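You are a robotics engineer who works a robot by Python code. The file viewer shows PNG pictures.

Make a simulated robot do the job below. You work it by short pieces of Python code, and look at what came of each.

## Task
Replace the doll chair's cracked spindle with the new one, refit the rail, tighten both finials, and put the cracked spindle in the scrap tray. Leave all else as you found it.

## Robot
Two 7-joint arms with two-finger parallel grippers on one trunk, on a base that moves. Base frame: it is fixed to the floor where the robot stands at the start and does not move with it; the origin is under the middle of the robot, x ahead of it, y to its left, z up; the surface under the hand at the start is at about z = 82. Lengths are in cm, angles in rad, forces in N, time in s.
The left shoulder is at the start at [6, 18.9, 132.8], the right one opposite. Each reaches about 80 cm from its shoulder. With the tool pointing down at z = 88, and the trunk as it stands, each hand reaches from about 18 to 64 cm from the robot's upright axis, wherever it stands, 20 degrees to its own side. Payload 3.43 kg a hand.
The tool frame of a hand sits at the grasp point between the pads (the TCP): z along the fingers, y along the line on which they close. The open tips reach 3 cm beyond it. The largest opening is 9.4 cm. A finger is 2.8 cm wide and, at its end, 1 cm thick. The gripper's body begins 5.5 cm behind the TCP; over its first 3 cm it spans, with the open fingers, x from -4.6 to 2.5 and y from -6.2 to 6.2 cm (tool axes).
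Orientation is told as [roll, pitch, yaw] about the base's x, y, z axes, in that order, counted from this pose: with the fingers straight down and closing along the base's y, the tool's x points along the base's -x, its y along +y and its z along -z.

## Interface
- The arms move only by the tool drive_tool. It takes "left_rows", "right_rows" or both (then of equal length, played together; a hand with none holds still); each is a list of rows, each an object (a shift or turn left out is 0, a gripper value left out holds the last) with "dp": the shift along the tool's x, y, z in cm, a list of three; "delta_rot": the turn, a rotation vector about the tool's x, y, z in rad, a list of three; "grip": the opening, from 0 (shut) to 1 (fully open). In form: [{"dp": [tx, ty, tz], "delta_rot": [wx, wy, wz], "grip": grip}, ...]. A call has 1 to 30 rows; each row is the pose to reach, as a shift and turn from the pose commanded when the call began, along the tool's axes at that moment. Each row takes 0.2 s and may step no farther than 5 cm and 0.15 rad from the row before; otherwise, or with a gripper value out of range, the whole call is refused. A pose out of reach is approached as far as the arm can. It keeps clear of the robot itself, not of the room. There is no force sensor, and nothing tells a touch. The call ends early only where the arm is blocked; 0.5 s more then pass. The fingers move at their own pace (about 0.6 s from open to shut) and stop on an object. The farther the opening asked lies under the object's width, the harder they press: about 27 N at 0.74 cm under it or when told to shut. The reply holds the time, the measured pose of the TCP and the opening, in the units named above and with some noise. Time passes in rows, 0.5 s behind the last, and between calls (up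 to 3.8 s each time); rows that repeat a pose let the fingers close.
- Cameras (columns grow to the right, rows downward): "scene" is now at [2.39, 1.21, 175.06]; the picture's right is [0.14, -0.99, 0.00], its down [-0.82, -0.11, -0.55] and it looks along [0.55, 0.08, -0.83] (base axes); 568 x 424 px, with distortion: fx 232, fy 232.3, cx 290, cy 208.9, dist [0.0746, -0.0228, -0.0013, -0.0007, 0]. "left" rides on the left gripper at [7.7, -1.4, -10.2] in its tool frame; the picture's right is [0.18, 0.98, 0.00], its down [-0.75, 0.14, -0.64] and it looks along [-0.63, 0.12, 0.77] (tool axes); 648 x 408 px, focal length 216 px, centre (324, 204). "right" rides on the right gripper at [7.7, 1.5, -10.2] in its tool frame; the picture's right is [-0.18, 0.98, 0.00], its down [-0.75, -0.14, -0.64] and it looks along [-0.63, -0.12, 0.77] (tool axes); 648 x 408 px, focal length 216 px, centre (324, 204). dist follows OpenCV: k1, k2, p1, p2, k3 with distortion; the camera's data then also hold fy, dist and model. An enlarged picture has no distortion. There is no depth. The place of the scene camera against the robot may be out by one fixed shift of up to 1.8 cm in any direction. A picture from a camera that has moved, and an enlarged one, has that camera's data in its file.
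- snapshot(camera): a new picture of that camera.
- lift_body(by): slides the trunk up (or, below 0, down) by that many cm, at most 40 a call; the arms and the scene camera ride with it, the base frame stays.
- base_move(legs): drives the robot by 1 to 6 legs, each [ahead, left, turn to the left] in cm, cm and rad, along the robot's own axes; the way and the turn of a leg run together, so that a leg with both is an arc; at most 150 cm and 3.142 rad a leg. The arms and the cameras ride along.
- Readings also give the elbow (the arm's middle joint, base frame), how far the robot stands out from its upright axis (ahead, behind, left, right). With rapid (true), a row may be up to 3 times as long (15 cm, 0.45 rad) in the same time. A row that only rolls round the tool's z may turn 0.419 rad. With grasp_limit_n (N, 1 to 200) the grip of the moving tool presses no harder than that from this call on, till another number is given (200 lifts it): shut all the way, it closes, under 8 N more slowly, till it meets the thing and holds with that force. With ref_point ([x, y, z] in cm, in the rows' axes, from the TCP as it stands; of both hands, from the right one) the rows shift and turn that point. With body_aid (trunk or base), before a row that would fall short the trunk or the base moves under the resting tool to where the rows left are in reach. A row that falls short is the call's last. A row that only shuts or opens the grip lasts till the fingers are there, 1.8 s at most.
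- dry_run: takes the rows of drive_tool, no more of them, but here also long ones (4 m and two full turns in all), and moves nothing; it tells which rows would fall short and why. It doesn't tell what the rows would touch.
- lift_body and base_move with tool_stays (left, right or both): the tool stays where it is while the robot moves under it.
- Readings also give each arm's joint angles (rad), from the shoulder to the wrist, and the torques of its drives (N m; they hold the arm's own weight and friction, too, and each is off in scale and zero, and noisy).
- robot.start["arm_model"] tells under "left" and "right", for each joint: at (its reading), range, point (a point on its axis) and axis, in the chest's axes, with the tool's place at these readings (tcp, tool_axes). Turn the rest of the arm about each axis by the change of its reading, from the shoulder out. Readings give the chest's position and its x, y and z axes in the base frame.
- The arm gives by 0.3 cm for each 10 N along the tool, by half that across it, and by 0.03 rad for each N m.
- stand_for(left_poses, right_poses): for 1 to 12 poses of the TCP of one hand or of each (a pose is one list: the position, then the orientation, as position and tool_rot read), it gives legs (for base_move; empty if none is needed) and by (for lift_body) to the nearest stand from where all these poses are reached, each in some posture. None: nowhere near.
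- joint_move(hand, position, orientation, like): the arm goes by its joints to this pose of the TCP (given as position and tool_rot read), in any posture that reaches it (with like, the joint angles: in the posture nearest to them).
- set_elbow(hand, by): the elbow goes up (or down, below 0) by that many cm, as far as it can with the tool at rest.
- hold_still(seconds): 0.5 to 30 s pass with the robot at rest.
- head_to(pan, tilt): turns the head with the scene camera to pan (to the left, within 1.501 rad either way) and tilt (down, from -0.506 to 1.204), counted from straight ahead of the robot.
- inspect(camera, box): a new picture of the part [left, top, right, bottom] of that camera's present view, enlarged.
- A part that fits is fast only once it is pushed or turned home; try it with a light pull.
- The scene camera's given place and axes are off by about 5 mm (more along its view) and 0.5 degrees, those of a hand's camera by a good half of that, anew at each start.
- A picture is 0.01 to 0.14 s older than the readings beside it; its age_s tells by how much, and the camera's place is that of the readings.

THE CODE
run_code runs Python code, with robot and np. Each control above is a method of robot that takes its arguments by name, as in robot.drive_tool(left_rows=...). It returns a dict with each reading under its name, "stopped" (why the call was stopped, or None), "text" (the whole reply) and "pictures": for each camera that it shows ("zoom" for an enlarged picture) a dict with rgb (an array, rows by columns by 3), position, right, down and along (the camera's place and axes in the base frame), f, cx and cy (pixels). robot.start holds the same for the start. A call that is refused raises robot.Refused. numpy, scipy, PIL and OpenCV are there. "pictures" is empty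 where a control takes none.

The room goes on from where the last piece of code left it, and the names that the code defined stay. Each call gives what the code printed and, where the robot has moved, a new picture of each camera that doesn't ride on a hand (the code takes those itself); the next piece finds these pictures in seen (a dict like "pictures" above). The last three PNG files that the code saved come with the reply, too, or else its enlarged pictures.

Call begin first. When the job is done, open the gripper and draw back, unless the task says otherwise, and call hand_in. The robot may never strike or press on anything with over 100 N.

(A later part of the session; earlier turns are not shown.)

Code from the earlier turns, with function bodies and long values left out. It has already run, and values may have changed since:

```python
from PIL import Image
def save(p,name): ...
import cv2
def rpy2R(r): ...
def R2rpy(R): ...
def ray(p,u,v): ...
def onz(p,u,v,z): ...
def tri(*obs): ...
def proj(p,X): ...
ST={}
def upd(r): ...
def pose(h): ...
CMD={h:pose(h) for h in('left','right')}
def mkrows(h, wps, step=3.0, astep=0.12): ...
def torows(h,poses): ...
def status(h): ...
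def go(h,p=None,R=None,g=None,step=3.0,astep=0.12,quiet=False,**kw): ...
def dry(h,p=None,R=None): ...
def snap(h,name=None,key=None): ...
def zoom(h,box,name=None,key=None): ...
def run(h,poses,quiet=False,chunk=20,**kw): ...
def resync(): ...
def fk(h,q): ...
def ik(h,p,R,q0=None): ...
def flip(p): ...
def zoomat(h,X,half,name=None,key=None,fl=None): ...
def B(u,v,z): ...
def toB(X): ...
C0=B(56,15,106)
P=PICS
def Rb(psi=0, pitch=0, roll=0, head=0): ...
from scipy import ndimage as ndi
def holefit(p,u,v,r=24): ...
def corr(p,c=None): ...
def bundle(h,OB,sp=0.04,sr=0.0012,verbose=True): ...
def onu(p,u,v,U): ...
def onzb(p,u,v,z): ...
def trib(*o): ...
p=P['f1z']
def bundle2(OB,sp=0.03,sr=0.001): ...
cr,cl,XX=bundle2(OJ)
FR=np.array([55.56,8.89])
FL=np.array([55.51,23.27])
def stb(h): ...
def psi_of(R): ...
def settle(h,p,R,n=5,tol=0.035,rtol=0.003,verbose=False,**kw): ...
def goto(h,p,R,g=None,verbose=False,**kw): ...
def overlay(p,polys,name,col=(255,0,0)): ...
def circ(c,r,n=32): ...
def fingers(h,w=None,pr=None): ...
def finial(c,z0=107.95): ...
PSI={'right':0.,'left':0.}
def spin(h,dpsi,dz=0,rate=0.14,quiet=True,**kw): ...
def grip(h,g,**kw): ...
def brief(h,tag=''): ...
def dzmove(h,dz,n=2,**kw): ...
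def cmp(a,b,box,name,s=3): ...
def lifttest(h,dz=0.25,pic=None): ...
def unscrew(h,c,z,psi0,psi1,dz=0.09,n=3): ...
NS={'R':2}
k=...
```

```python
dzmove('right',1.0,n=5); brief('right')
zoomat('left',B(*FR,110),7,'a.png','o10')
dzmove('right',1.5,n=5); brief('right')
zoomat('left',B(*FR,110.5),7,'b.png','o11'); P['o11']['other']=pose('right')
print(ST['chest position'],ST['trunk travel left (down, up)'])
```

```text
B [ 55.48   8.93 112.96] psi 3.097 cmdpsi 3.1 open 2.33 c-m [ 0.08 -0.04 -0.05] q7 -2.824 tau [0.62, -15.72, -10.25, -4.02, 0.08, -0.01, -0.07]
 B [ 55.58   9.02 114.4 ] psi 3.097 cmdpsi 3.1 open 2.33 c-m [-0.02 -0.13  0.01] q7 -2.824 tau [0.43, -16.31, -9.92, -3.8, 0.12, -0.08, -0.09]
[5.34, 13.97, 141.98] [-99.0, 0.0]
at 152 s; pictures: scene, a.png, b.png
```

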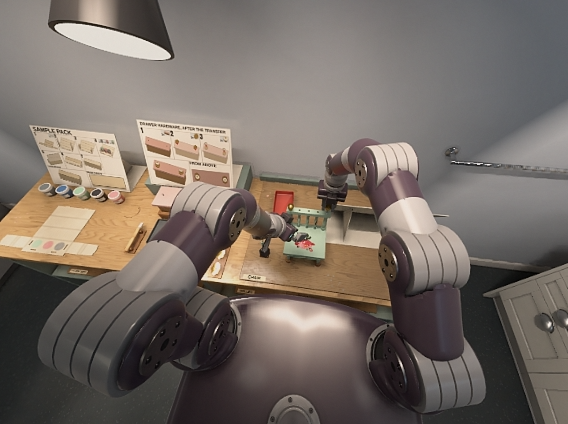

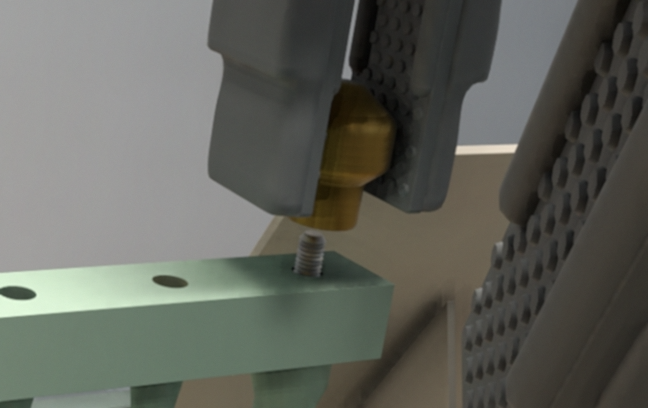

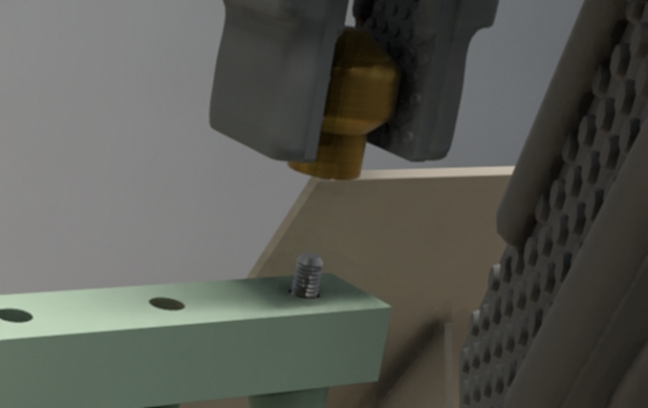

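```python
go('right',B(*FR,117),None,quiet=True)
go('right',B(44,-4,117),None,quiet=True)
spin('right',-3.1,rate=0.3,chunk=7)
print(ik('right',B(43,-4,87.2),Rb(0)))
p=zoomat('right',B(38,5,83.6),14,None,'t1')
go('right',B(43,-4,96),Rb(0),quiet=True); brief('right')
p=flip(snap('right')); save(p,'a.png'); P['t2']=p
print('blk bottom',trib(('n2',240,311),('n3',323,378)),trib(('n2',355,334),('n1f',211,186)))
print('label',trib(('n3',610,372),('n1f',58,213)))
```

```text
STOPPED None ['right hand out of reach, approached as far as the arm can: row 6 (row 6: joint 7 at its end (1 is at the shoulder); short by 1.1 cm and 0.017 rad)']
right pos [43.24, -11.15, 116.75] rot [0.016, 0.006, 2.917] open 2.33 err [0. 0. 0.] 
   q [-0.033, 0.702, 0.145, 1.993, -0.058, 0.298, -3.005] tau [0.06, -12.11, -7.92, -2.53, 0.05, -0.01, -0.06]
Traceback (most recent call last):
  File "code31", line 3, in <module>
    go('right',B(44,-4,117),None,quiet=True)
    ~~^^^^^^^^^^^^^^^^^^^^^^^^^^^^^^^^^^^^^^
  File "code4", line 41, in go
    return run(h,mkrows(h,[(p,R,g)],step,astep),quiet,**kw)
  File "code5", line 9, in run
    print('STOPPED',r['stopped'],extra); CMD[h]=pose(h); status(h); raise RuntimeError('stopped')
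                                                                    ^^^^^^^^^^^^^^^^^^^^^^^^^^^^^
RuntimeError: stopped
at 155 s; pictures: scene
```

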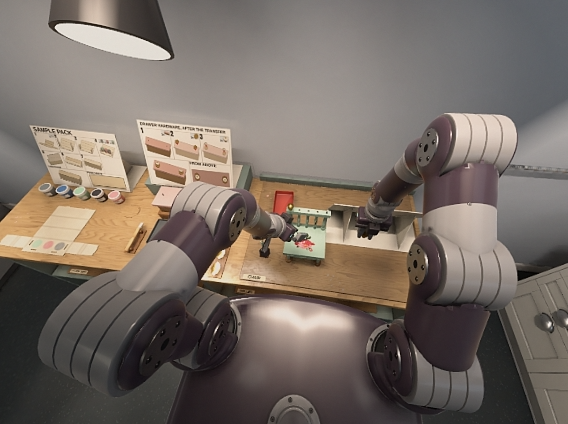

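```python
spin('right',-3.09,rate=0.3,chunk=7); PSI['right']=0
go('right',B(43,-4,116),Rb(0),quiet=True)
print(ik('right',B(43,-4,87.2),Rb(0)))
p=zoomat('right',B(38,5,83.6),14,None,'t1')
go('right',B(43,-4,96),Rb(0),quiet=True); brief('right')
p=flip(snap('right')); save(p,'a.png'); P['t2']=p
print('blk bottom',trib(('n2',240,311),('n3',323,378)),trib(('n2',355,334),('n1f',211,186)))
print('label',trib(('n3',610,372),('n1f',58,213)))
```

```text
(array([-0.009,  1.573,  0.262,  1.282, -0.027,  0.025,  0.034]), np.float64(1.0373095537315693e-05))
 B [42.99 -3.44 96.07] psi -0.002 cmdpsi 0.0 open 2.33 c-m [ 0.01 -0.56 -0.07] q7 -0.035 tau [0.5, -14.35, -6.8, -0.63, 0.09, -0.03, -0.09]
blk bottom (array([43.551, 35.96 , 83.33 ]), array([0.031, 0.031])) (array([43.4  , 31.935, 83.988]), array([0.038, 0.038]))
label (array([34.923, 31.511, 82.979]), array([0.058, 0.058]))
at 161 s; pictures: scene, a.png
```

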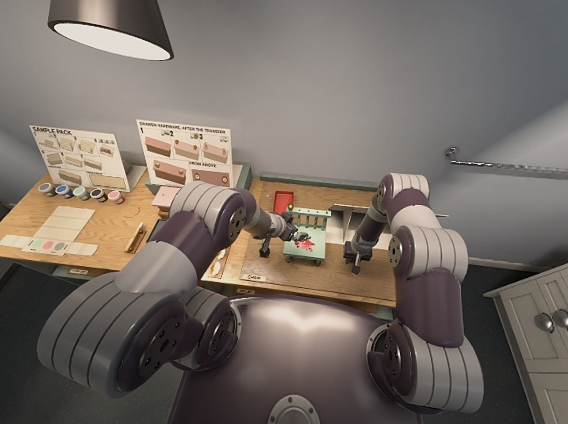

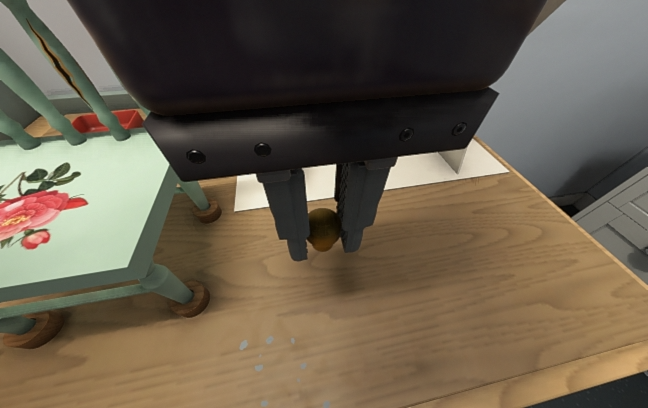

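```python
def blobs(p,z=83.5):
    im=p['rgb'].astype(float); m=(im[...,2]>im[...,0]*0.93)&(im[...,1]>90)&(im[...,1]<im[...,2]*1.12)
    lab,n=ndi.label(m); out=[]
    for i in range(1,n+1):
        a=(lab==i); s=a.sum()
        if 6<s<400:
            y,x=ndi.center_of_mass(a); X=onzb(p,x+.5,y+.5,z)
            if 33<X[0]<42 and -5<X[1]<10: out.append((x+.5,y+.5,X))
    return out
goto('right',B(43,-4,91),Rb(0))
p=zoomat('right',B(38,1,83.5),6,'a.png','t3')
b1=blobs(P['t1']); b3=blobs(P['t3']); b4=blobs(P['v4'])
for x,y,X in b3:
    for nm,bb in(('t1',b1),('v4',b4)):
        for x2,y2,X2 in bb:
            if np.linalg.norm(X-X2)<0.5: print(nm,trib(('t3',x,y),(nm,x2,y2)))
```

```text
right B [42.992 -4.157 90.92 ] tilt(u,v) [ 0.006 -0.001] psi -0.001 open 2.33 cmd-meas [-0.046 -0.24  -0.136] q [-0.007, 1.426, 0.271, 1.456, 0.054, -0.016, -0.049] tau [0.75, -14.3, -6.6, -0.89, 0.08, -0.01, -0.05]
t1 (array([38.563, -0.227, 85.006]), array([0.018, 0.018]))
at 166 s; pictures: scene, a.png
```

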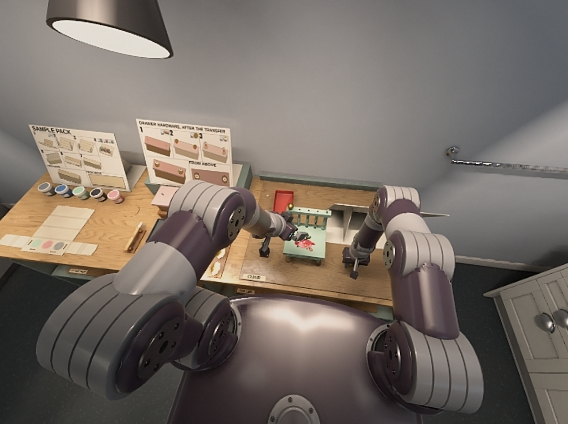

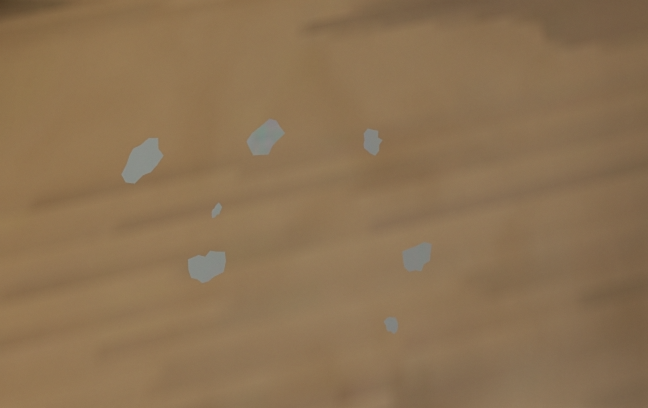

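```python
for a,b in(((142,161),(243.5,344.5)),((265,137),(269.5,340)),((207,266),(259.5,368.5)),((417,257),(303.5,365.5))):
    X,e=trib(('t3',*a),('t2',*b)); print(X,e,[np.round(proj(corr(P[k]),B(*onzb(P['t3'],*a,83.5)))) for k in('t1','v4')])
save(P['t1'],'a.png')
```

```text
[39.203  4.151 83.891] [0.09 0.09] [array([335., 239.]), array([556., 174.])]
[39.009  1.783 84.551] [0.113 0.113] [array([386., 228.]), array([552., 146.])]
[37.232  2.637 84.575] [0.133 0.133] [array([368., 285.]), array([577., 159.])]
[36.683 -0.846 85.131] [0.099 0.099] [array([454., 281.]), array([577., 117.])]
at 166 s; pictures: a.png
```

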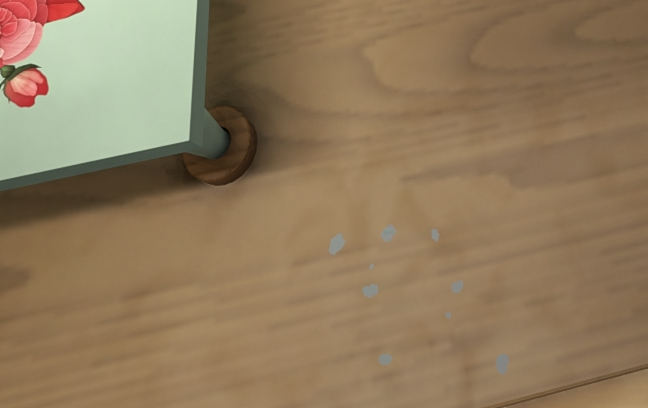

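```python
zs=[]
for a,b,c_ in(((142,161),(337,244),None),((265,137),(388,233),(553,151)),((207,266),(370,291),(578,163)),((417,257),(457,287),(578,120))):
    X,e=trib(('t3',*a),('t1',*b),*([('v4',*c_)] if c_ else [])); print(X,e); zs.append(X[2])
ZT=np.mean(zs[1:]); print(ZT)
go('right',B(43,-4,ZT+3.64+1.0),Rb(0),step=1,quiet=True); brief('right')
for i in range(9):
    dzmove('right',-0.15,n=1); brief('right')
    if pose('right')[0][2]-CMD['right'][0][2]>0.25: break
```

```text
[39.173  4.045 84.143] [0.061 0.061]
[39.269  2.084 83.079] [0.169 0.146 0.142]
[37.389  3.008 83.144] [0.149 0.139 0.072]
[36.801 -0.709 83.125] [0.158 0.137 0.087]
83.11611851036592
 B [43.1  -3.42 87.88] psi 0.0 cmdpsi 0.0 open 2.33 c-m [-0.1  -0.58 -0.12] q7 -0.026 tau [0.27, -14.7, -6.43, -0.64, 0.19, -0.04, -0.14]
 B [42.91 -3.6  87.83] psi 0.0 cmdpsi 0.0 open 2.33 c-m [ 0.09 -0.4  -0.22] q7 -0.024 tau [0.54, -14.41, -6.45, -0.78, 0.11, -0.1, -0.09]
 B [42.98 -3.51 87.66] psi 0.0 cmdpsi 0.0 open 2.33 c-m [ 0.02 -0.49 -0.2 ] q7 -0.023 tau [-0.13, -14.37, -6.26, -0.58, 0.12, -0.09, -0.07]
 B [43.17 -3.54 87.55] psi 0.0 cmdpsi 0.0 open 2.33 c-m [-0.17 -0.46 -0.24] q7 -0.019 tau [0.54, -14.53, -6.36, -0.64, 0.11, -0.11, -0.06]
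 B [42.93 -3.59 87.43] psi 0.0 cmdpsi 0.0 open 2.33 c-m [ 0.07 -0.41 -0.27] q7 -0.017 tau [0.7, -14.12, -6.42, -0.88, 0.12, -0.08, -0.1]
at 169 s; pictures: scene
```

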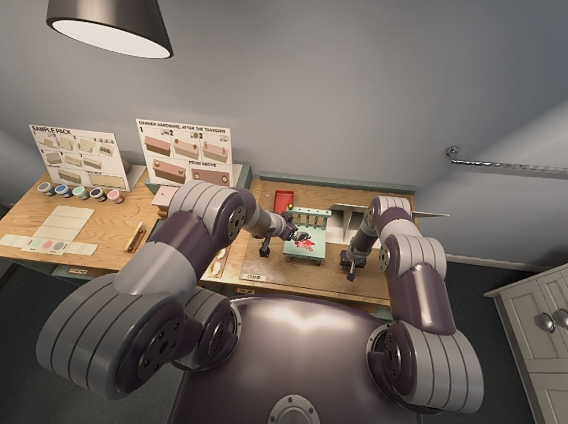

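```python
for i in range(9):
    dzmove('right',-0.13,n=1); brief('right')
    if ST['right_joint torques'][1]>-13.3: break
p=zoomat('right',B(43,-3.5,84.5),6,'a.png','t4')
```

```text
B [42.91 -3.65 87.39] psi 0.0 cmdpsi 0.0 open 2.33 c-m [ 0.09 -0.35 -0.36] q7 -0.016 tau [0.7, -14.18, -6.51, -0.87, 0.12, -0.1, -0.09]
 B [43.06 -3.5  87.24] psi 0.0 cmdpsi 0.0 open 2.33 c-m [-0.06 -0.5  -0.34] q7 -0.01 tau [0.33, -13.97, -6.62, -0.95, 0.2, -0.05, -0.13]
 B [43.   -3.63 86.96] psi 0.0 cmdpsi 0.0 open 2.33 c-m [ 0.   -0.37 -0.19] q7 -0.009 tau [0.49, -14.4, -6.43, -0.89, 0.11, -0.12, -0.07]
 B [43.02 -3.62 86.98] psi 0.0 cmdpsi 0.0 open 2.33 c-m [-0.02 -0.38 -0.34] q7 -0.009 tau [0.5, -14.34, -6.56, -0.76, 0.11, -0.04, -0.09]
 B [43.08 -3.65 86.86] psi 0.0 cmdpsi 0.0 open 2.33 c-m [-0.08 -0.35 -0.35] q7 -0.005 tau [0.49, -14.35, -6.4, -0.88, 0.12, -0.09, -0.09]
 B [43.06 -3.57 86.69] psi 0.0 cmdpsi 0.0 open 2.33 c-m [-0.06 -0.43 -0.31] q7 -0.002 tau [0.58, -13.16, -6.48, -1.14, 0.07, -0.2, -0.06]
at 172 s; pictures: scene, a.png
```

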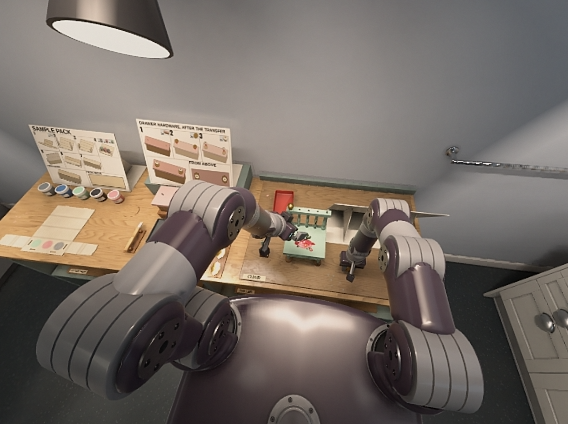

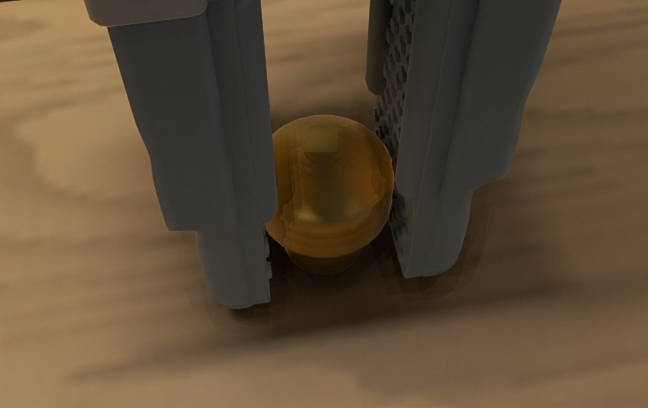

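```python
dzmove('right',-0.1,n=1); brief('right')
assert ST['right_joint torques'][1]>-13.3
dzmove('right',0.08,n=1); brief('right')
SETR=(pose('right'),CMD['right'])
p,R=CMD['right']; run('right',[(p,R,g) for g in(0.2,0.24,0.28,0.33,0.4,0.5)],quiet=True); brief('right')
zoomat('right',B(43,-3.5,84.5),6,'a.png','t5')
dzmove('right',6,n=6); brief('right')
zoomat('right',B(43,-3.5,84.5),6,'b.png','t6')
```

```text
B [43.06 -3.57 86.69] psi 0.0 cmdpsi 0.0 open 2.33 c-m [-0.06 -0.43 -0.41] q7 0.0 tau [0.95, -11.97, -6.17, -1.44, 0.06, -0.18, -0.06]
 B [43.1  -3.54 86.69] psi 0.0 cmdpsi 0.0 open 2.33 c-m [-0.1  -0.46 -0.33] q7 0.014 tau [-0.26, -13.32, -6.29, -1.97, 0.1, -0.41, -0.1]
 B [43.   -3.52 86.53] psi -0.002 cmdpsi 0.0 open 4.72 c-m [ 0.   -0.48 -0.17] q7 0.005 tau [0.54, -13.95, -6.58, -1.05, 0.12, -0.01, -0.1]
 B [43.12 -3.47 92.58] psi -0.002 cmdpsi 0.0 open 4.72 c-m [-0.12 -0.53 -0.22] q7 -0.002 tau [0.79, -14.21, -6.59, -0.58, 0.1, 0.04, -0.14]
at 176 s; pictures: scene, a.png, b.png
```

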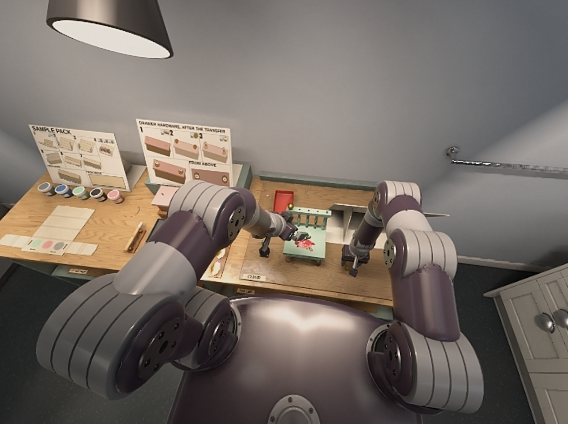

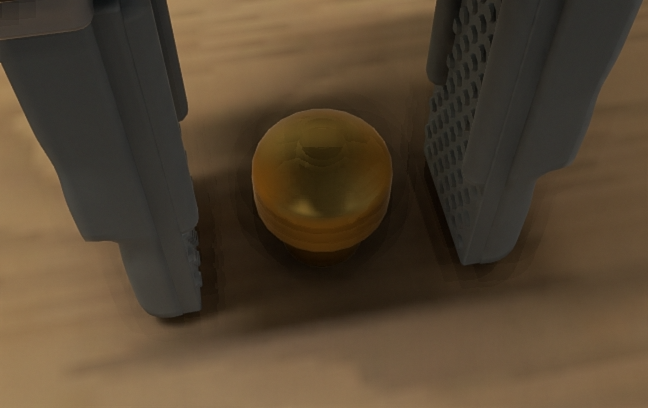

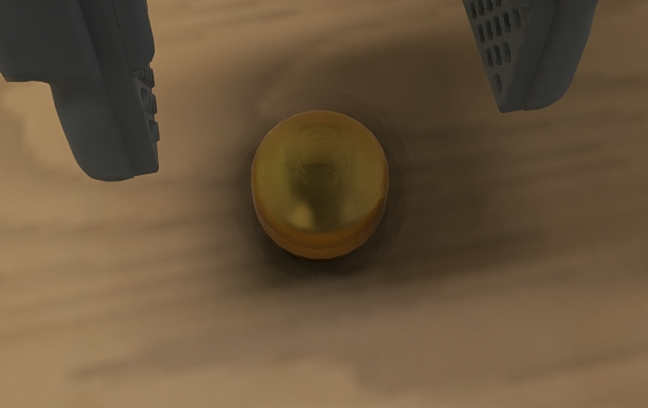

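```python
go('right',B(43,-4,116),Rb(0),g=1.0,quiet=True)
go('left',B(45,27,120),Rb(0,-0.6,head=-0.6),quiet=True); brief('left')
go('left',B(48,27,121),Rb(0),quiet=True); stb('left')
go('left',B(*FL,119),Rb(0),g=0.45,quiet=True); stb('left')
```

```text
B [ 45.23  26.88 119.95] psi -0.594 cmdpsi -0.6 open 9.45 c-m [-0.23  0.12  0.05] q7 -2.524 tau [0.34, -7.97, -8.06, -3.22, 0.19, 0.56, -0.03]
left B [ 47.951  26.729 121.11 ] tilt(u,v) [-0.003  0.005] psi 0.005 open 9.45 cmd-meas [ 0.049  0.271 -0.11 ] q [-0.171, 0.855, -0.262, 2.044, -0.009, 0.506, 0.185] tau [0.49, -13.21, -6.66, -3.16, 0.12, -0.06, -0.02]
left B [ 55.579  23.129 118.98 ] tilt(u,v) [-0.005  0.003] psi -0.005 open 4.26 cmd-meas [-0.069  0.141  0.02 ] q [-0.218, 1.089, -0.298, 1.648, -0.002, 0.707, 0.218] tau [0.53, -16.03, -7.98, -3.95, 0.11, -0.09, -0.04]
at 183 s; pictures: scene
```

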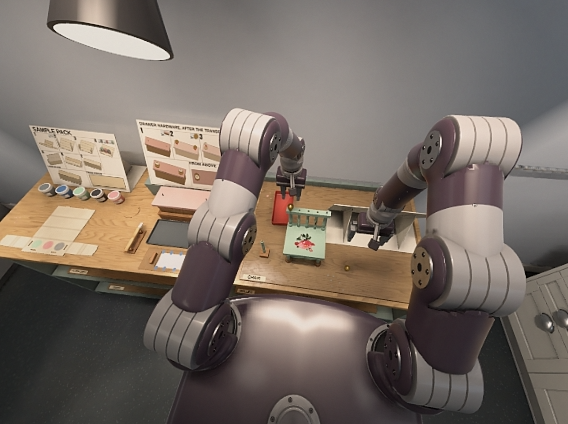

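```python
go('right',B(46,8,116),Rb(0,-0.3,head=0.3),quiet=True)
go('right',B(45,10,114.5),Rb(0,-0.55,head=0.6),quiet=True); stb('right')
go('left',B(*FL,115.5),Rb(0),quiet=True); stb('left')
zoomat('right',B(*FL,110),7,None,'p1'); zoomat('left',B(*FL,110),6,None,'p2')
overlay(P['p1'],fingers('left')+finial(FL),'a.png')
overlay(P['p2'],fingers('left')+finial(FL),'b.png')
```

```text
right B [ 45.08   10.373 114.73 ] tilt(u,v) [0.428 0.296] psi 0.599 open 9.39 cmd-meas [-0.08  -0.373 -0.23 ] q [-0.304, 0.469, 0.71, 1.878, -0.347, -0.471, 0.058] tau [0.83, -11.54, -7.84, -1.69, 0.17, -0.54, -0.1]
left B [ 55.471  23.221 115.64 ] tilt(u,v) [-0.005  0.003] psi -0.005 open 4.26 cmd-meas [ 0.039  0.049 -0.14 ] q [-0.218, 1.114, -0.201, 1.592, -0.002, 0.641, 0.216] tau [0.15, -16.01, -8.09, -3.9, 0.05, -0.08, -0.01]
at 187 s; pictures: scene, a.png, b.png
```

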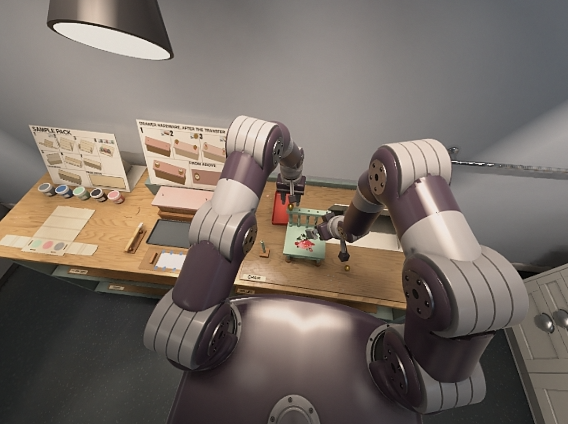

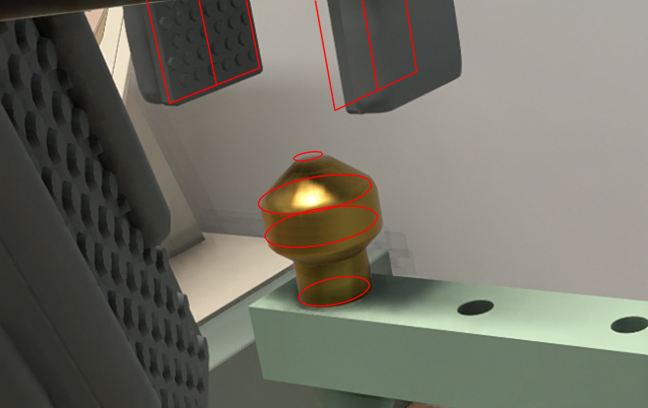

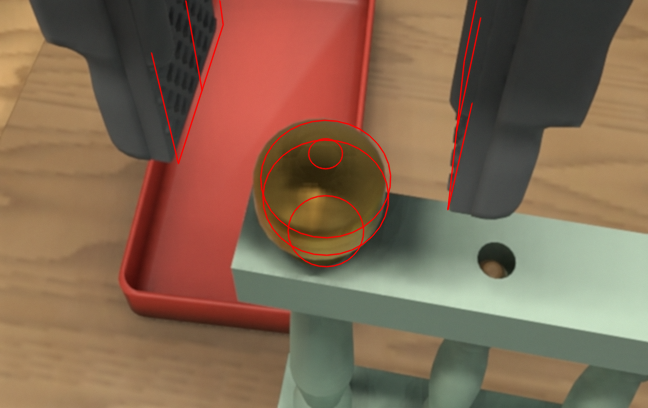

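```python
PSI['left']=0
FL=np.array([55.51,23.30])
spin('left',-2.6,rate=0.4,chunk=7)
go('left',B(*FL,111.55),Rb(-2.6),step=1,quiet=True); brief('left')
grip('left',0.0); brief('left')
for i in range(3): spin('left',0.1,rate=0.05); brief('left')
for i in range(3): spin('left',1.8,dz=0.03); brief('left')
NS['L']=1
d=lifttest('left',pic=lambda:zoomat('right',B(*FL,110),7,None,'p3'))
unscrew('left',FL,111.55+0.09*NS['L'],-2.6,3.1); NS['L']+=1
d=lifttest('left',pic=lambda:zoomat('right',B(*FL,110),7,None,'p4'))
cmp('p1',['p3','p4'],(240,130,410,390),'a.png',2)
```

```text
B [ 55.38  23.22 111.48] psi -2.597 cmdpsi -2.6 open 4.26 c-m [0.13 0.08 0.07] q7 -2.379 tau [0.33, -16.45, -8.2, -3.51, 0.03, -0.1, -0.02]
 B [ 55.38  23.22 111.5 ] psi -2.597 cmdpsi -2.6 open 2.33 c-m [0.13 0.08 0.05] q7 -2.377 tau [0.21, -16.54, -8.36, -3.56, 0.01, -0.12, 0.02]
 B [ 55.33  23.22 111.5 ] psi -2.505 cmdpsi -2.5 open 2.33 c-m [0.18 0.08 0.05] q7 -2.285 tau [-0.21, -16.13, -8.54, -3.98, 0.22, 0.11, 0.04]
 B [ 55.58  23.21 111.73] psi -2.404 cmdpsi -2.4 open 2.33 c-m [-0.07  0.09 -0.18] q7 -2.182 tau [-0.33, -16.5, -8.45, -3.91, 0.37, -0.37, 0.08]
 B [ 55.47  23.2  111.51] psi -2.304 cmdpsi -2.3 open 2.33 c-m [0.04 0.1  0.04] q7 -2.075 tau [-0.57, -15.64, -7.61, -3.31, 0.35, -0.14, 0.03]
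 B [ 55.54  23.17 111.72] psi -0.5 cmdpsi -0.5 open 2.33 c-m [-0.03  0.13 -0.14] q7 -0.276 tau [-1.59, -14.52, -7.2, -2.75, 0.43, 0.17, -0.04]
 B [ 55.62  23.28 111.81] psi 1.302 cmdpsi 1.3 open 2.33 c-m [-0.11  0.02 -0.2 ] q7 1.524 tau [-1.71, -14.67, -6.94, -2.56, 0.39, 0.16, 0.03]
STOPPED None ['left hand out of reach, approached as far as the arm can: row 12 (row 12: joint 7 at its end (1 is at the shoulder); short by 0.1 cm and 0.14 rad)']
left pos [58.87, 13.16, 111.78] rot [0.008, -0.001, 2.643] open 2.33 err [0. 0. 0.] 
   q [-0.211, 1.089, 0.045, 1.415, 0.012, 0.59, 3.021] tau [0.75, -15.35, -7.77, -3.38, 0.13, -0.24, -0.03]
Traceback (most recent call last):
  File "code40", line 8, in <module>
    for i in range(3): spin('left',1.8,dz=0.03); brief('left')
                       ~~~~^^^^^^^^^^^^^^^^^^^^
  File "code25", line 6, in spin
    run(h,poses,quiet=True,chunk=kw.pop('chunk',20),**kw); PSI[h]+=dpsi
    ~~~^^^^^^^^^^^^^^^^^^^^^^^^^^^^^^^^^^^^^^^^^^^^^^^^^^
  File "code5", line 9, in run
    print('STOPPED',r['stopped'],extra); CMD[h]=pose(h); status(h); raise RuntimeError('stopped')
                                                                    ^^^^^^^^^^^^^^^^^^^^^^^^^^^^^
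RuntimeError: stopped
at 202 s; pictures: scene
```

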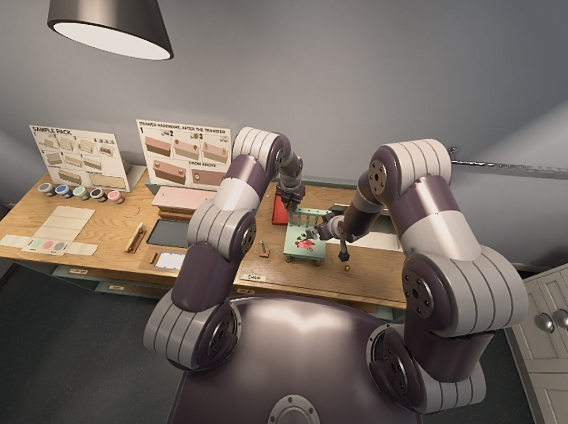

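```python
PSI['left']=psi_of(CMD['left'][1]); print(PSI)
FL=np.array([55.50,23.22])
NS['L']=1
zoomat('right',B(*FL,110),7,None,'p3')
for k in range(2):
    unscrew('left',FL,111.55+0.09*NS['L'],-3.08,2.62); NS['L']+=1
    d=lifttest('left',pic=lambda:zoomat('right',B(*FL,110),7,None,'p%d'%(4+k)))
    if d>0.2: print('free?'); break
cmp('p3',['p%d'%(4+i) for i in range(k+1)],(240,130,410,390),'a.png',2)
```

```text
{'right': 0, 'left': np.float64(2.819008000169337)}
pre B [ 55.26  23.08 111.48] psi -3.081 cmdpsi -3.08 open 3.93 c-m [0.24 0.14 0.16] q7 -2.878 tau [0.43, -15.42, -8.71, -3.87, 0.04, -0.04, 0.03]
end B [ 55.44  23.43 111.53] psi 2.618 cmdpsi 2.62 open 2.34 c-m [ 0.06 -0.21  0.2 ] q7 2.836 tau [0.24, -15.0, -7.88, -3.45, -0.1, -0.03, -0.04]
lift test: rose 0.14 of 0.25 dtau [-1.76 -1.61 -1.01]
pre B [ 55.24  23.2  111.7 ] psi -3.084 cmdpsi -3.08 open 3.93 c-m [0.26 0.02 0.03] q7 -2.866 tau [0.41, -15.6, -8.7, -3.79, 0.06, -0.02, 0.03]
end B [ 55.32  23.25 111.7 ] psi 2.619 cmdpsi 2.62 open 2.33 c-m [ 0.18 -0.03  0.12] q7 2.838 tau [-1.2, -15.41, -8.31, -3.65, 0.22, -0.07, 0.01]
lift test: rose 0.16 of 0.25 dtau [-2.67 -1.71 -0.83]
at 237 s; pictures: scene, a.png
```

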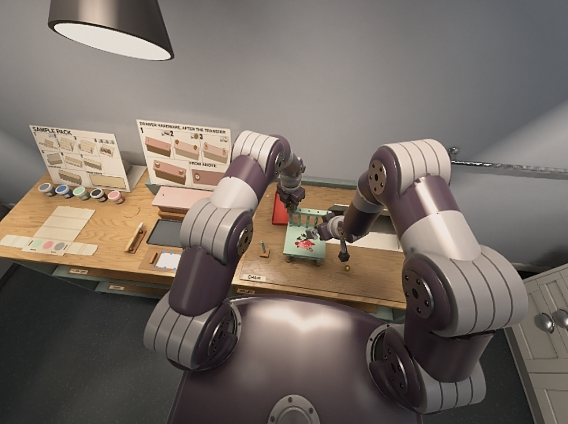

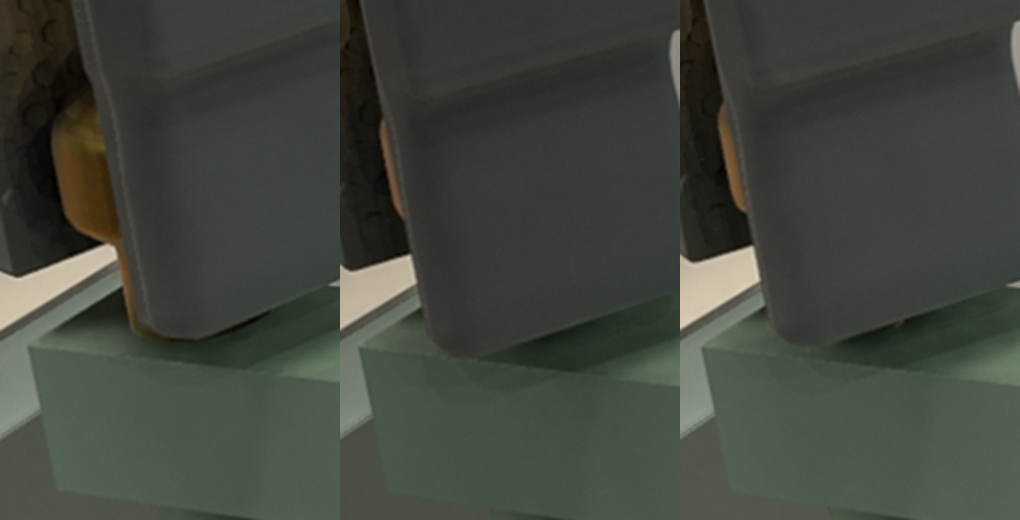

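```python
h='left'; z=111.55+0.09*3
grip(h,0.42); go(h,B(*FL,z),None,quiet=True)
spin(h,-3.08-PSI[h],rate=0.4,chunk=7)
go(h,B(*FL,z),Rb(-3.08),quiet=True); settle(h,B(*FL,z),Rb(-3.08),n=3,tol=0.07,rtol=0.008); brief(h,'pre')
grip(h,0.0); brief(h)
go(h,B(*FL,z),Rb(-3.08),quiet=True)
for i in range(3): spin(h,1.7,dz=0.03); brief(h)
d=lifttest('left',pic=lambda:zoomat('right',B(*FL,110),7,'a.png','p6'))
```

```text
pre B [ 55.47  23.17 111.7 ] psi -3.081 cmdpsi -3.073 open 3.93 c-m [0.3  0.07 0.27] q7 -2.868 tau [0.21, -16.23, -8.61, -3.58, 0.02, -0.07, 0.0]
 B [ 55.48  23.21 111.69] psi -3.072 cmdpsi -3.073 open 2.35 c-m [0.29 0.03 0.28] q7 -2.862 tau [-0.06, -16.11, -8.8, -4.03, 0.18, -0.17, -0.02]
 B [ 55.46  23.26 111.75] psi -1.38 cmdpsi -1.38 open 2.35 c-m [ 0.04 -0.04  0.1 ] q7 -1.164 tau [-0.12, -14.75, -8.13, -3.26, 0.24, 0.46, -0.01]
 B [ 55.41  23.41 111.82] psi 0.322 cmdpsi 0.32 open 2.35 c-m [ 0.09 -0.19  0.06] q7 0.538 tau [-0.35, -13.38, -7.13, -2.66, 0.34, 0.54, -0.05]
 B [ 55.44  23.39 111.79] psi 2.019 cmdpsi 2.02 open 2.35 c-m [ 0.06 -0.17  0.12] q7 2.236 tau [-0.75, -14.89, -8.24, -3.41, 0.2, 0.32, 0.0]
lift test: rose 0.36 of 0.25 dtau [-0.26 -0.3  -0.44]
at 255 s; pictures: scene, a.png
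```

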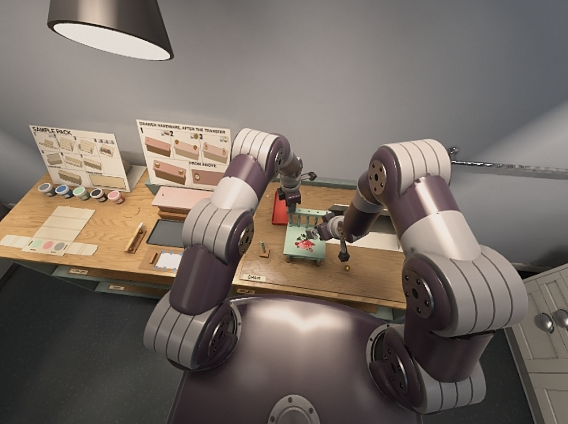

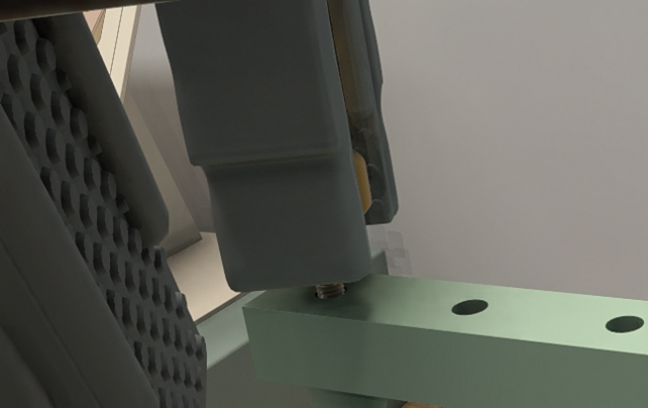

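```python
dzmove('left',2.5,n=10); brief('left')
zoomat('right',B(*FL,110.5),7,'a.png','p7')
dzmove('left',3,n=3)
spin('left',-np.pi/2-PSI['left'],rate=0.3,chunk=7)
go('left',B(55.5,33.5,117),Rb(-np.pi/2),quiet=True)
print(ik('left',B(55.5,33.5,86.7),Rb(-np.pi/2)))
go('left',B(55.5,33.5,103),Rb(-np.pi/2),quiet=True); brief('left')
save(flip(snap('left')),'b.png')
zoomat('scene',B(55,35,92),22,'c.png')
```

```text
B [ 55.37  23.24 114.23] psi 2.015 cmdpsi 2.02 open 2.35 c-m [ 0.13 -0.02  0.18] q7 2.231 tau [0.06, -15.1, -8.81, -4.2, 0.01, 0.03, 0.02]
(array([-0.002,  1.954, -0.013,  0.579,  0.   ,  0.621, -1.567]), np.float64(3.0361300458514418e-05))
 B [ 55.35  33.73 102.79] psi -1.573 cmdpsi -1.571 open 2.35 c-m [ 0.15 -0.23  0.21] q7 -1.585 tau [0.19, -16.34, -8.19, -3.3, -0.03, 0.06, 0.02]
at 265 s; pictures: scene, a.png, b.png, c.png
```

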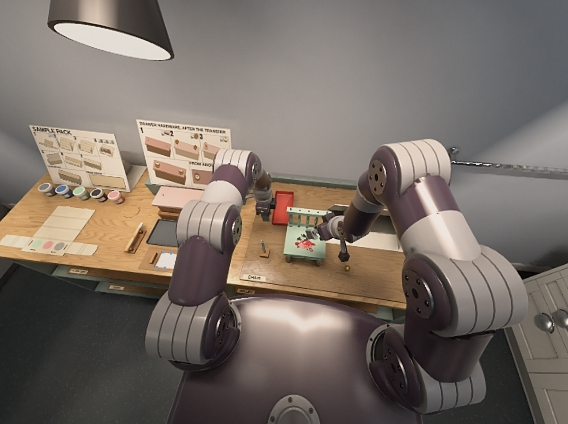

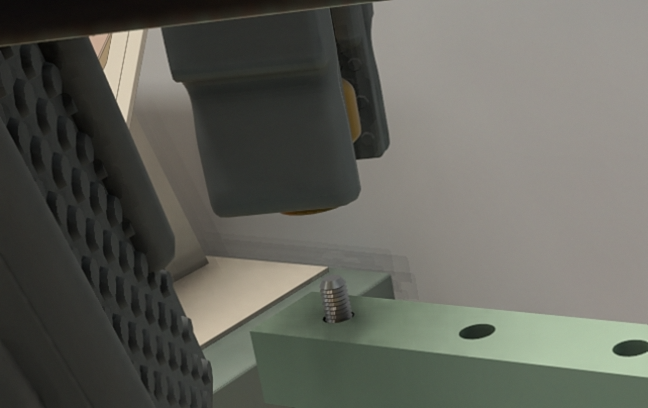

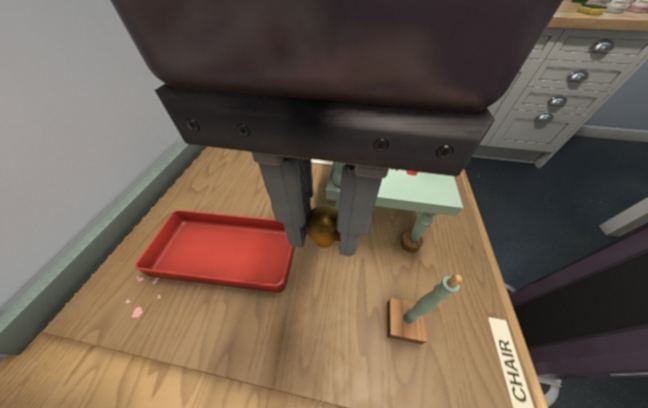

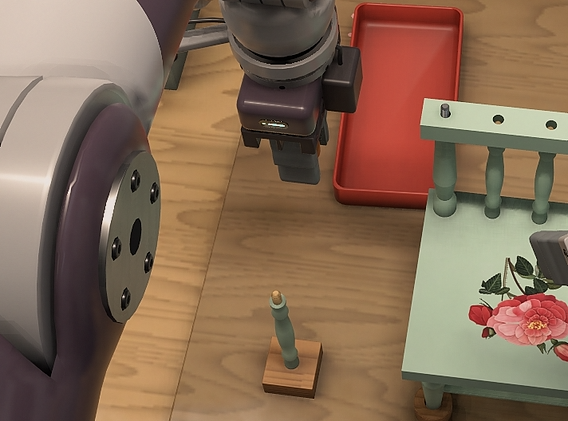

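```python
def touchdown(h,step=0.12,n=12,thr=1.2):
    base=[ST[h+'_joint torques'][1]]
    for i in range(n):
        dzmove(h,-step,n=1); brief(h)
        t=ST[h+'_joint torques'][1]
        if t-np.median(base)>thr: return True
        base.append(t)
    return False
go('left',B(55.5,33.5,90),Rb(-np.pi/2),quiet=True,step=2); brief('left')
go('left',B(55.5,33.5,87.5),Rb(-np.pi/2),quiet=True,step=0.6); brief('left')
print(touchdown('left',thr=1.5))
zoomat('left',B(55.5,33.5,84.5),6,'a.png')
```

```text
B [55.41 33.76 89.84] psi -1.573 cmdpsi -1.571 open 2.35 c-m [ 0.09 -0.26  0.16] q7 -1.585 tau [0.18, -16.33, -7.58, -3.3, 0.03, -0.05, 0.0]
 B [55.22 33.49 87.33] psi -1.573 cmdpsi -1.571 open 2.35 c-m [0.28 0.01 0.17] q7 -1.581 tau [0.25, -15.29, -7.88, -3.98, 0.03, 0.05, -0.02]
 B [55.37 33.37 87.22] psi -1.573 cmdpsi -1.571 open 2.35 c-m [0.13 0.13 0.16] q7 -1.578 tau [0.12, -16.36, -7.61, -3.56, 0.02, -0.08, 0.0]
 B [55.34 33.51 87.1 ] psi -1.573 cmdpsi -1.571 open 2.35 c-m [ 0.16 -0.01  0.16] q7 -1.58 tau [0.32, -16.05, -7.34, -3.32, 0.03, -0.1, 0.01]
 B [55.26 33.49 86.99] psi -1.573 cmdpsi -1.571 open 2.35 c-m [0.24 0.01 0.15] q7 -1.58 tau [0.33, -16.28, -7.42, -3.66, 0.03, -0.09, 0.01]
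 B [55.36 33.44 86.95] psi -1.573 cmdpsi -1.571 open 2.35 c-m [0.14 0.06 0.07] q7 -1.58 tau [0.58, -16.27, -7.55, -3.61, 0.06, -0.08, -0.03]
 B [55.18 33.5  86.67] psi -1.573 cmdpsi -1.571 open 2.35 c-m [0.32 0.   0.23] q7 -1.58 tau [0.46, -15.22, -7.9, -3.91, -0.02, 0.07, 0.02]
 B [55.21 33.46 86.65] psi -1.573 cmdpsi -1.571 open 2.35 c-m [0.29 0.04 0.13] q7 -1.574 tau [-0.44, -14.1, -7.23, -3.68, 0.24, -0.14, -0.03]
True
at 272 s; pictures: scene, a.png
```

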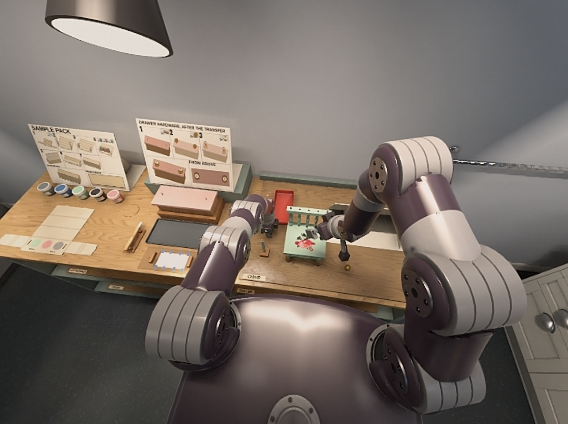

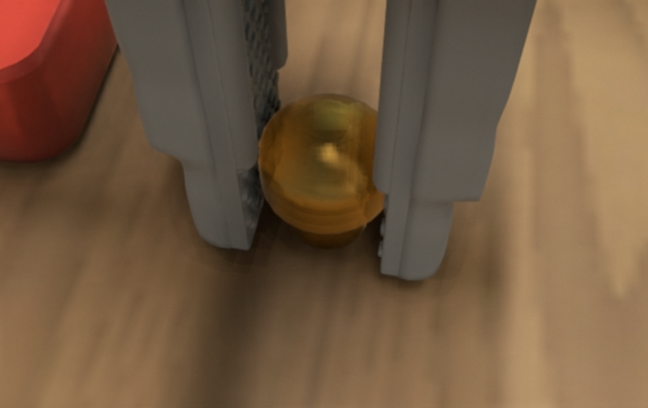

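```python
SETL=(pose('left'),CMD['left'])
p,R=CMD['left']; run('left',[(p,R,g) for g in(0.2,0.24,0.28,0.33,0.4,0.45)],quiet=True); brief('left')
zoomat('left',B(55.3,33.5,84.5),6,'a.png','t7')
dzmove('left',6,n=6); brief('left')
zoomat('left',B(55.3,33.5,84.5),6,'b.png','t8')
go('left',B(55.5,33.5,117),Rb(-np.pi/2),quiet=True)
for X in (B(70,27,83.5),): zoomat('left',X,16,'c.png','tr1')
```

```text
B [55.39 33.46 86.59] psi -1.573 cmdpsi -1.571 open 4.2 c-m [0.11 0.04 0.19] q7 -1.576 tau [0.6, -15.45, -7.92, -3.95, 0.08, 0.04, -0.03]
 B [55.25 33.14 92.57] psi -1.573 cmdpsi -1.571 open 4.2 c-m [0.25 0.36 0.21] q7 -1.571 tau [0.13, -15.67, -7.9, -3.44, 0.0, 0.04, 0.01]
at 278 s; pictures: scene, a.png, b.png, c.png
```

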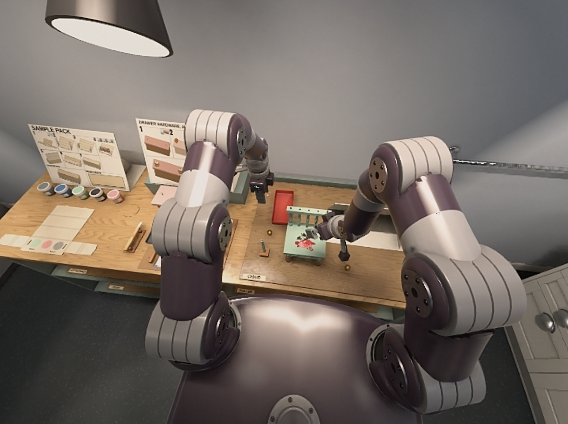

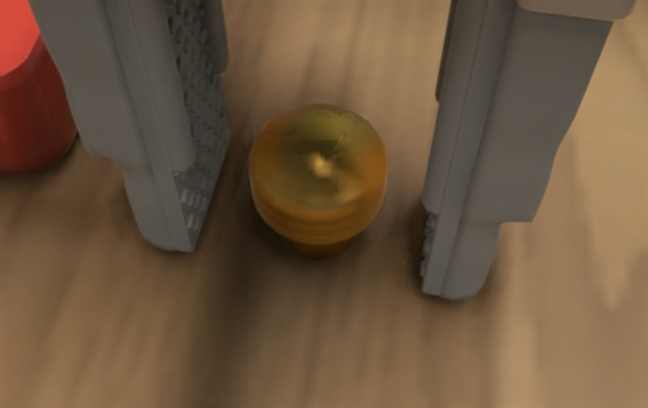

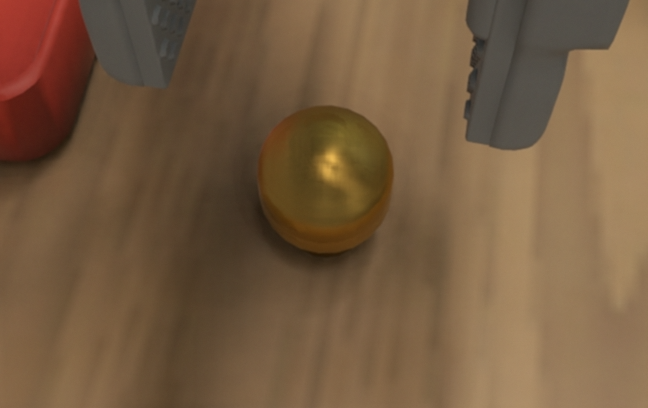

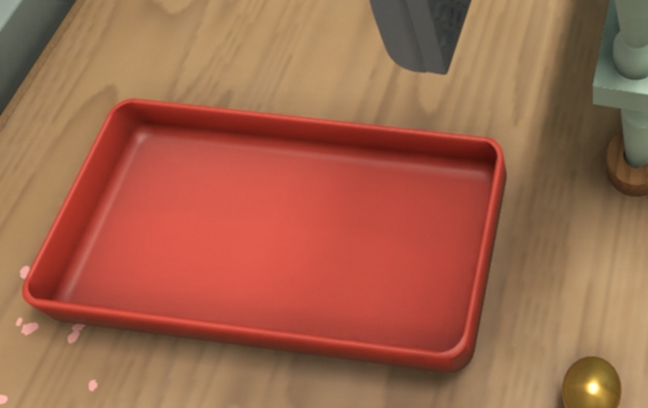

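```python
go('left',B(50,36,118),Rb(0),g=1.0,quiet=True); PSI['left']=0
go('right',B(47,10,119),Rb(0,0),quiet=True); PSI['right']=0
go('right',B(55.5,16.05,118),Rb(0),quiet=True); stb('right')
zoomat('right',C0,11,'a.png','q1')
go('right',B(55.5,16.05,118),Rb(np.pi/2),g=0.5,quiet=True); stb('right'); PSI['right']=np.pi/2
zoomat('right',C0,11,'b.png','q2')
HX={}
for k in('hL','hM','hR'):
    o=[]
    for a in('q1','q2'):
        u,v=proj(corr(P[a]),XX[k]); f=holefit(P[a],u,v); print(k,a,round(u),round(v),np.round(f,1),onzb(P[a],f[0],f[1],107.95)); o.append((a,f[0],f[1]))
    print(trib(*o))
```

```text
STOPPED None ["right hand out of reach, approached as far as the arm can: row 5 (row 5: the arm can't take that pose from this posture; short by 0.9 cm and 0.157 rad)"]
right pos [47.18, 2.15, 117.18] rot [0.039, -0.266, 0.099] open 9.39 err [0. 0. 0.] 
   q [-0.365, 0.827, -0.15, 2.21, -0.791, -0.023, 0.876] tau [0.48, -12.42, -7.21, -2.36, 0.11, -0.24, -0.07]
Traceback (most recent call last):
  File "code46", line 3, in <module>
    go('right',B(47,10,119),Rb(0,0),quiet=True); PSI['right']=0
    ~~^^^^^^^^^^^^^^^^^^^^^^^^^^^^^^^^^^^^^^^^^
  File "code4", line 41, in go
    return run(h,mkrows(h,[(p,R,g)],step,astep),quiet,**kw)
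  File "code5", line 9, in run
    print('STOPPED',r['stopped'],extra); CMD[h]=pose(h); status(h); raise RuntimeError('stopped')
                                                                    ^^^^^^^^^^^^^^^^^^^^^^^^^^^^^
RuntimeError: stopped
at 283 s; pictures: scene
```

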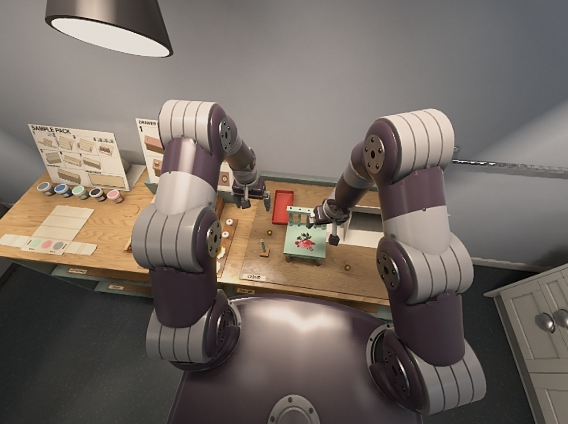

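```python
go('right',B(48,10,121),Rb(0,0),astep=0.05,step=1.5); PSI['right']=0
go('right',B(55.5,16.05,118),Rb(0),quiet=True); stb('right')
zoomat('right',C0,11,'a.png','q1')
go('right',B(55.5,16.05,118),Rb(np.pi/2),g=0.5,quiet=True); stb('right'); PSI['right']=np.pi/2
zoomat('right',C0,11,'b.png','q2')
HX={}
for k in('hL','hM','hR'):
    o=[]
    for a in('q1','q2'):
        try:
            u,v=proj(corr(P[a]),XX[k]); f=holefit(P[a],u,v); print(k,a,round(u),round(v),np.round(f,1),onzb(P[a],f[0],f[1],107.95)); o.append((a,f[0],f[1]))
        except Exception as e: print(e)
    if len(o)>1: print(trib(*o))
```

```text
STOPPED None ["right hand out of reach, approached as far as the arm can: row 1 (row 1: the arm can't take that pose from this posture; short by 0.5 cm and 0.035 rad)"]
right pos [47.16, 2.12, 117.2] rot [0.039, -0.265, 0.098] open 9.39 err [0. 0. 0.] 
   q [-0.363, 0.829, -0.155, 2.213, -0.798, -0.021, 0.883] tau [0.75, -12.79, -7.53, -2.25, 0.04, -0.31, -0.09]
Traceback (most recent call last):
  File "code47", line 2, in <module>
    go('right',B(48,10,121),Rb(0,0),astep=0.05,step=1.5); PSI['right']=0
    ~~^^^^^^^^^^^^^^^^^^^^^^^^^^^^^^^^^^^^^^^^^^^^^^^^^^
  File "code4", line 41, in go
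    return run(h,mkrows(h,[(p,R,g)],step,astep),quiet,**kw)
  File "code5", line 9, in run
    print('STOPPED',r['stopped'],extra); CMD[h]=pose(h); status(h); raise RuntimeError('stopped')
                                                                    ^^^^^^^^^^^^^^^^^^^^^^^^^^^^^
RuntimeError: stopped
at 284 s; pictures: scene
```

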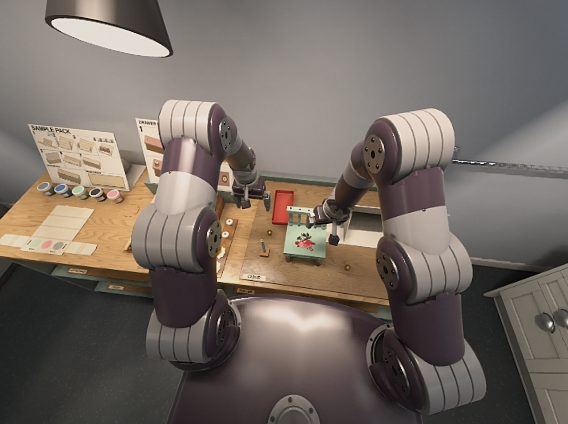

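```python
def jmove(h,p,R,like=None,check=True):
    p=np.array(p,float); q0=np.array(ST[h+'_joint angles'])
    q,e=ik(h,p,R,like); 
    path=np.array([toB(fk(h,q0+(q-q0)*t)[0]) for t in np.linspace(0,1,6)]); print('q',q,e,'\n',path)
    r=upd(robot.joint_move(hand=h,position=p.tolist(),orientation=R2rpy(R).tolist(),like=q.tolist()))
    if r['stopped']: print(r['text'])
    CMD[h]=(p,R); stb(h)
jmove('right',B(47,10,122),Rb(0),like=[-0.36,0.7,-0.1,2.0,0,0.5,0.36])
```

```text
q [-0.357  0.764 -0.112  1.918 -0.     0.571  0.355] 1.0016224841453495e-06 
 [[ 45.868  10.181 117.294]
 [ 47.166   9.017 118.074]
 [ 47.782   8.302 118.918]
 [ 47.852   8.178 119.819]
 [ 47.537   8.736 120.818]
 [ 47.     10.    122.   ]]
right B [ 46.919  10.03  122.03 ] tilt(u,v) [-0.002 -0.006] psi 0.0 open 9.39 cmd-meas [ 0.081 -0.03  -0.03 ] q [-0.36, 0.836, -0.267, 2.004, -0.01, 0.569, 0.365] tau [0.99, -13.06, -7.81, -3.73, 0.2, 0.02, -0.14]
at 285 s; pictures: scene
```

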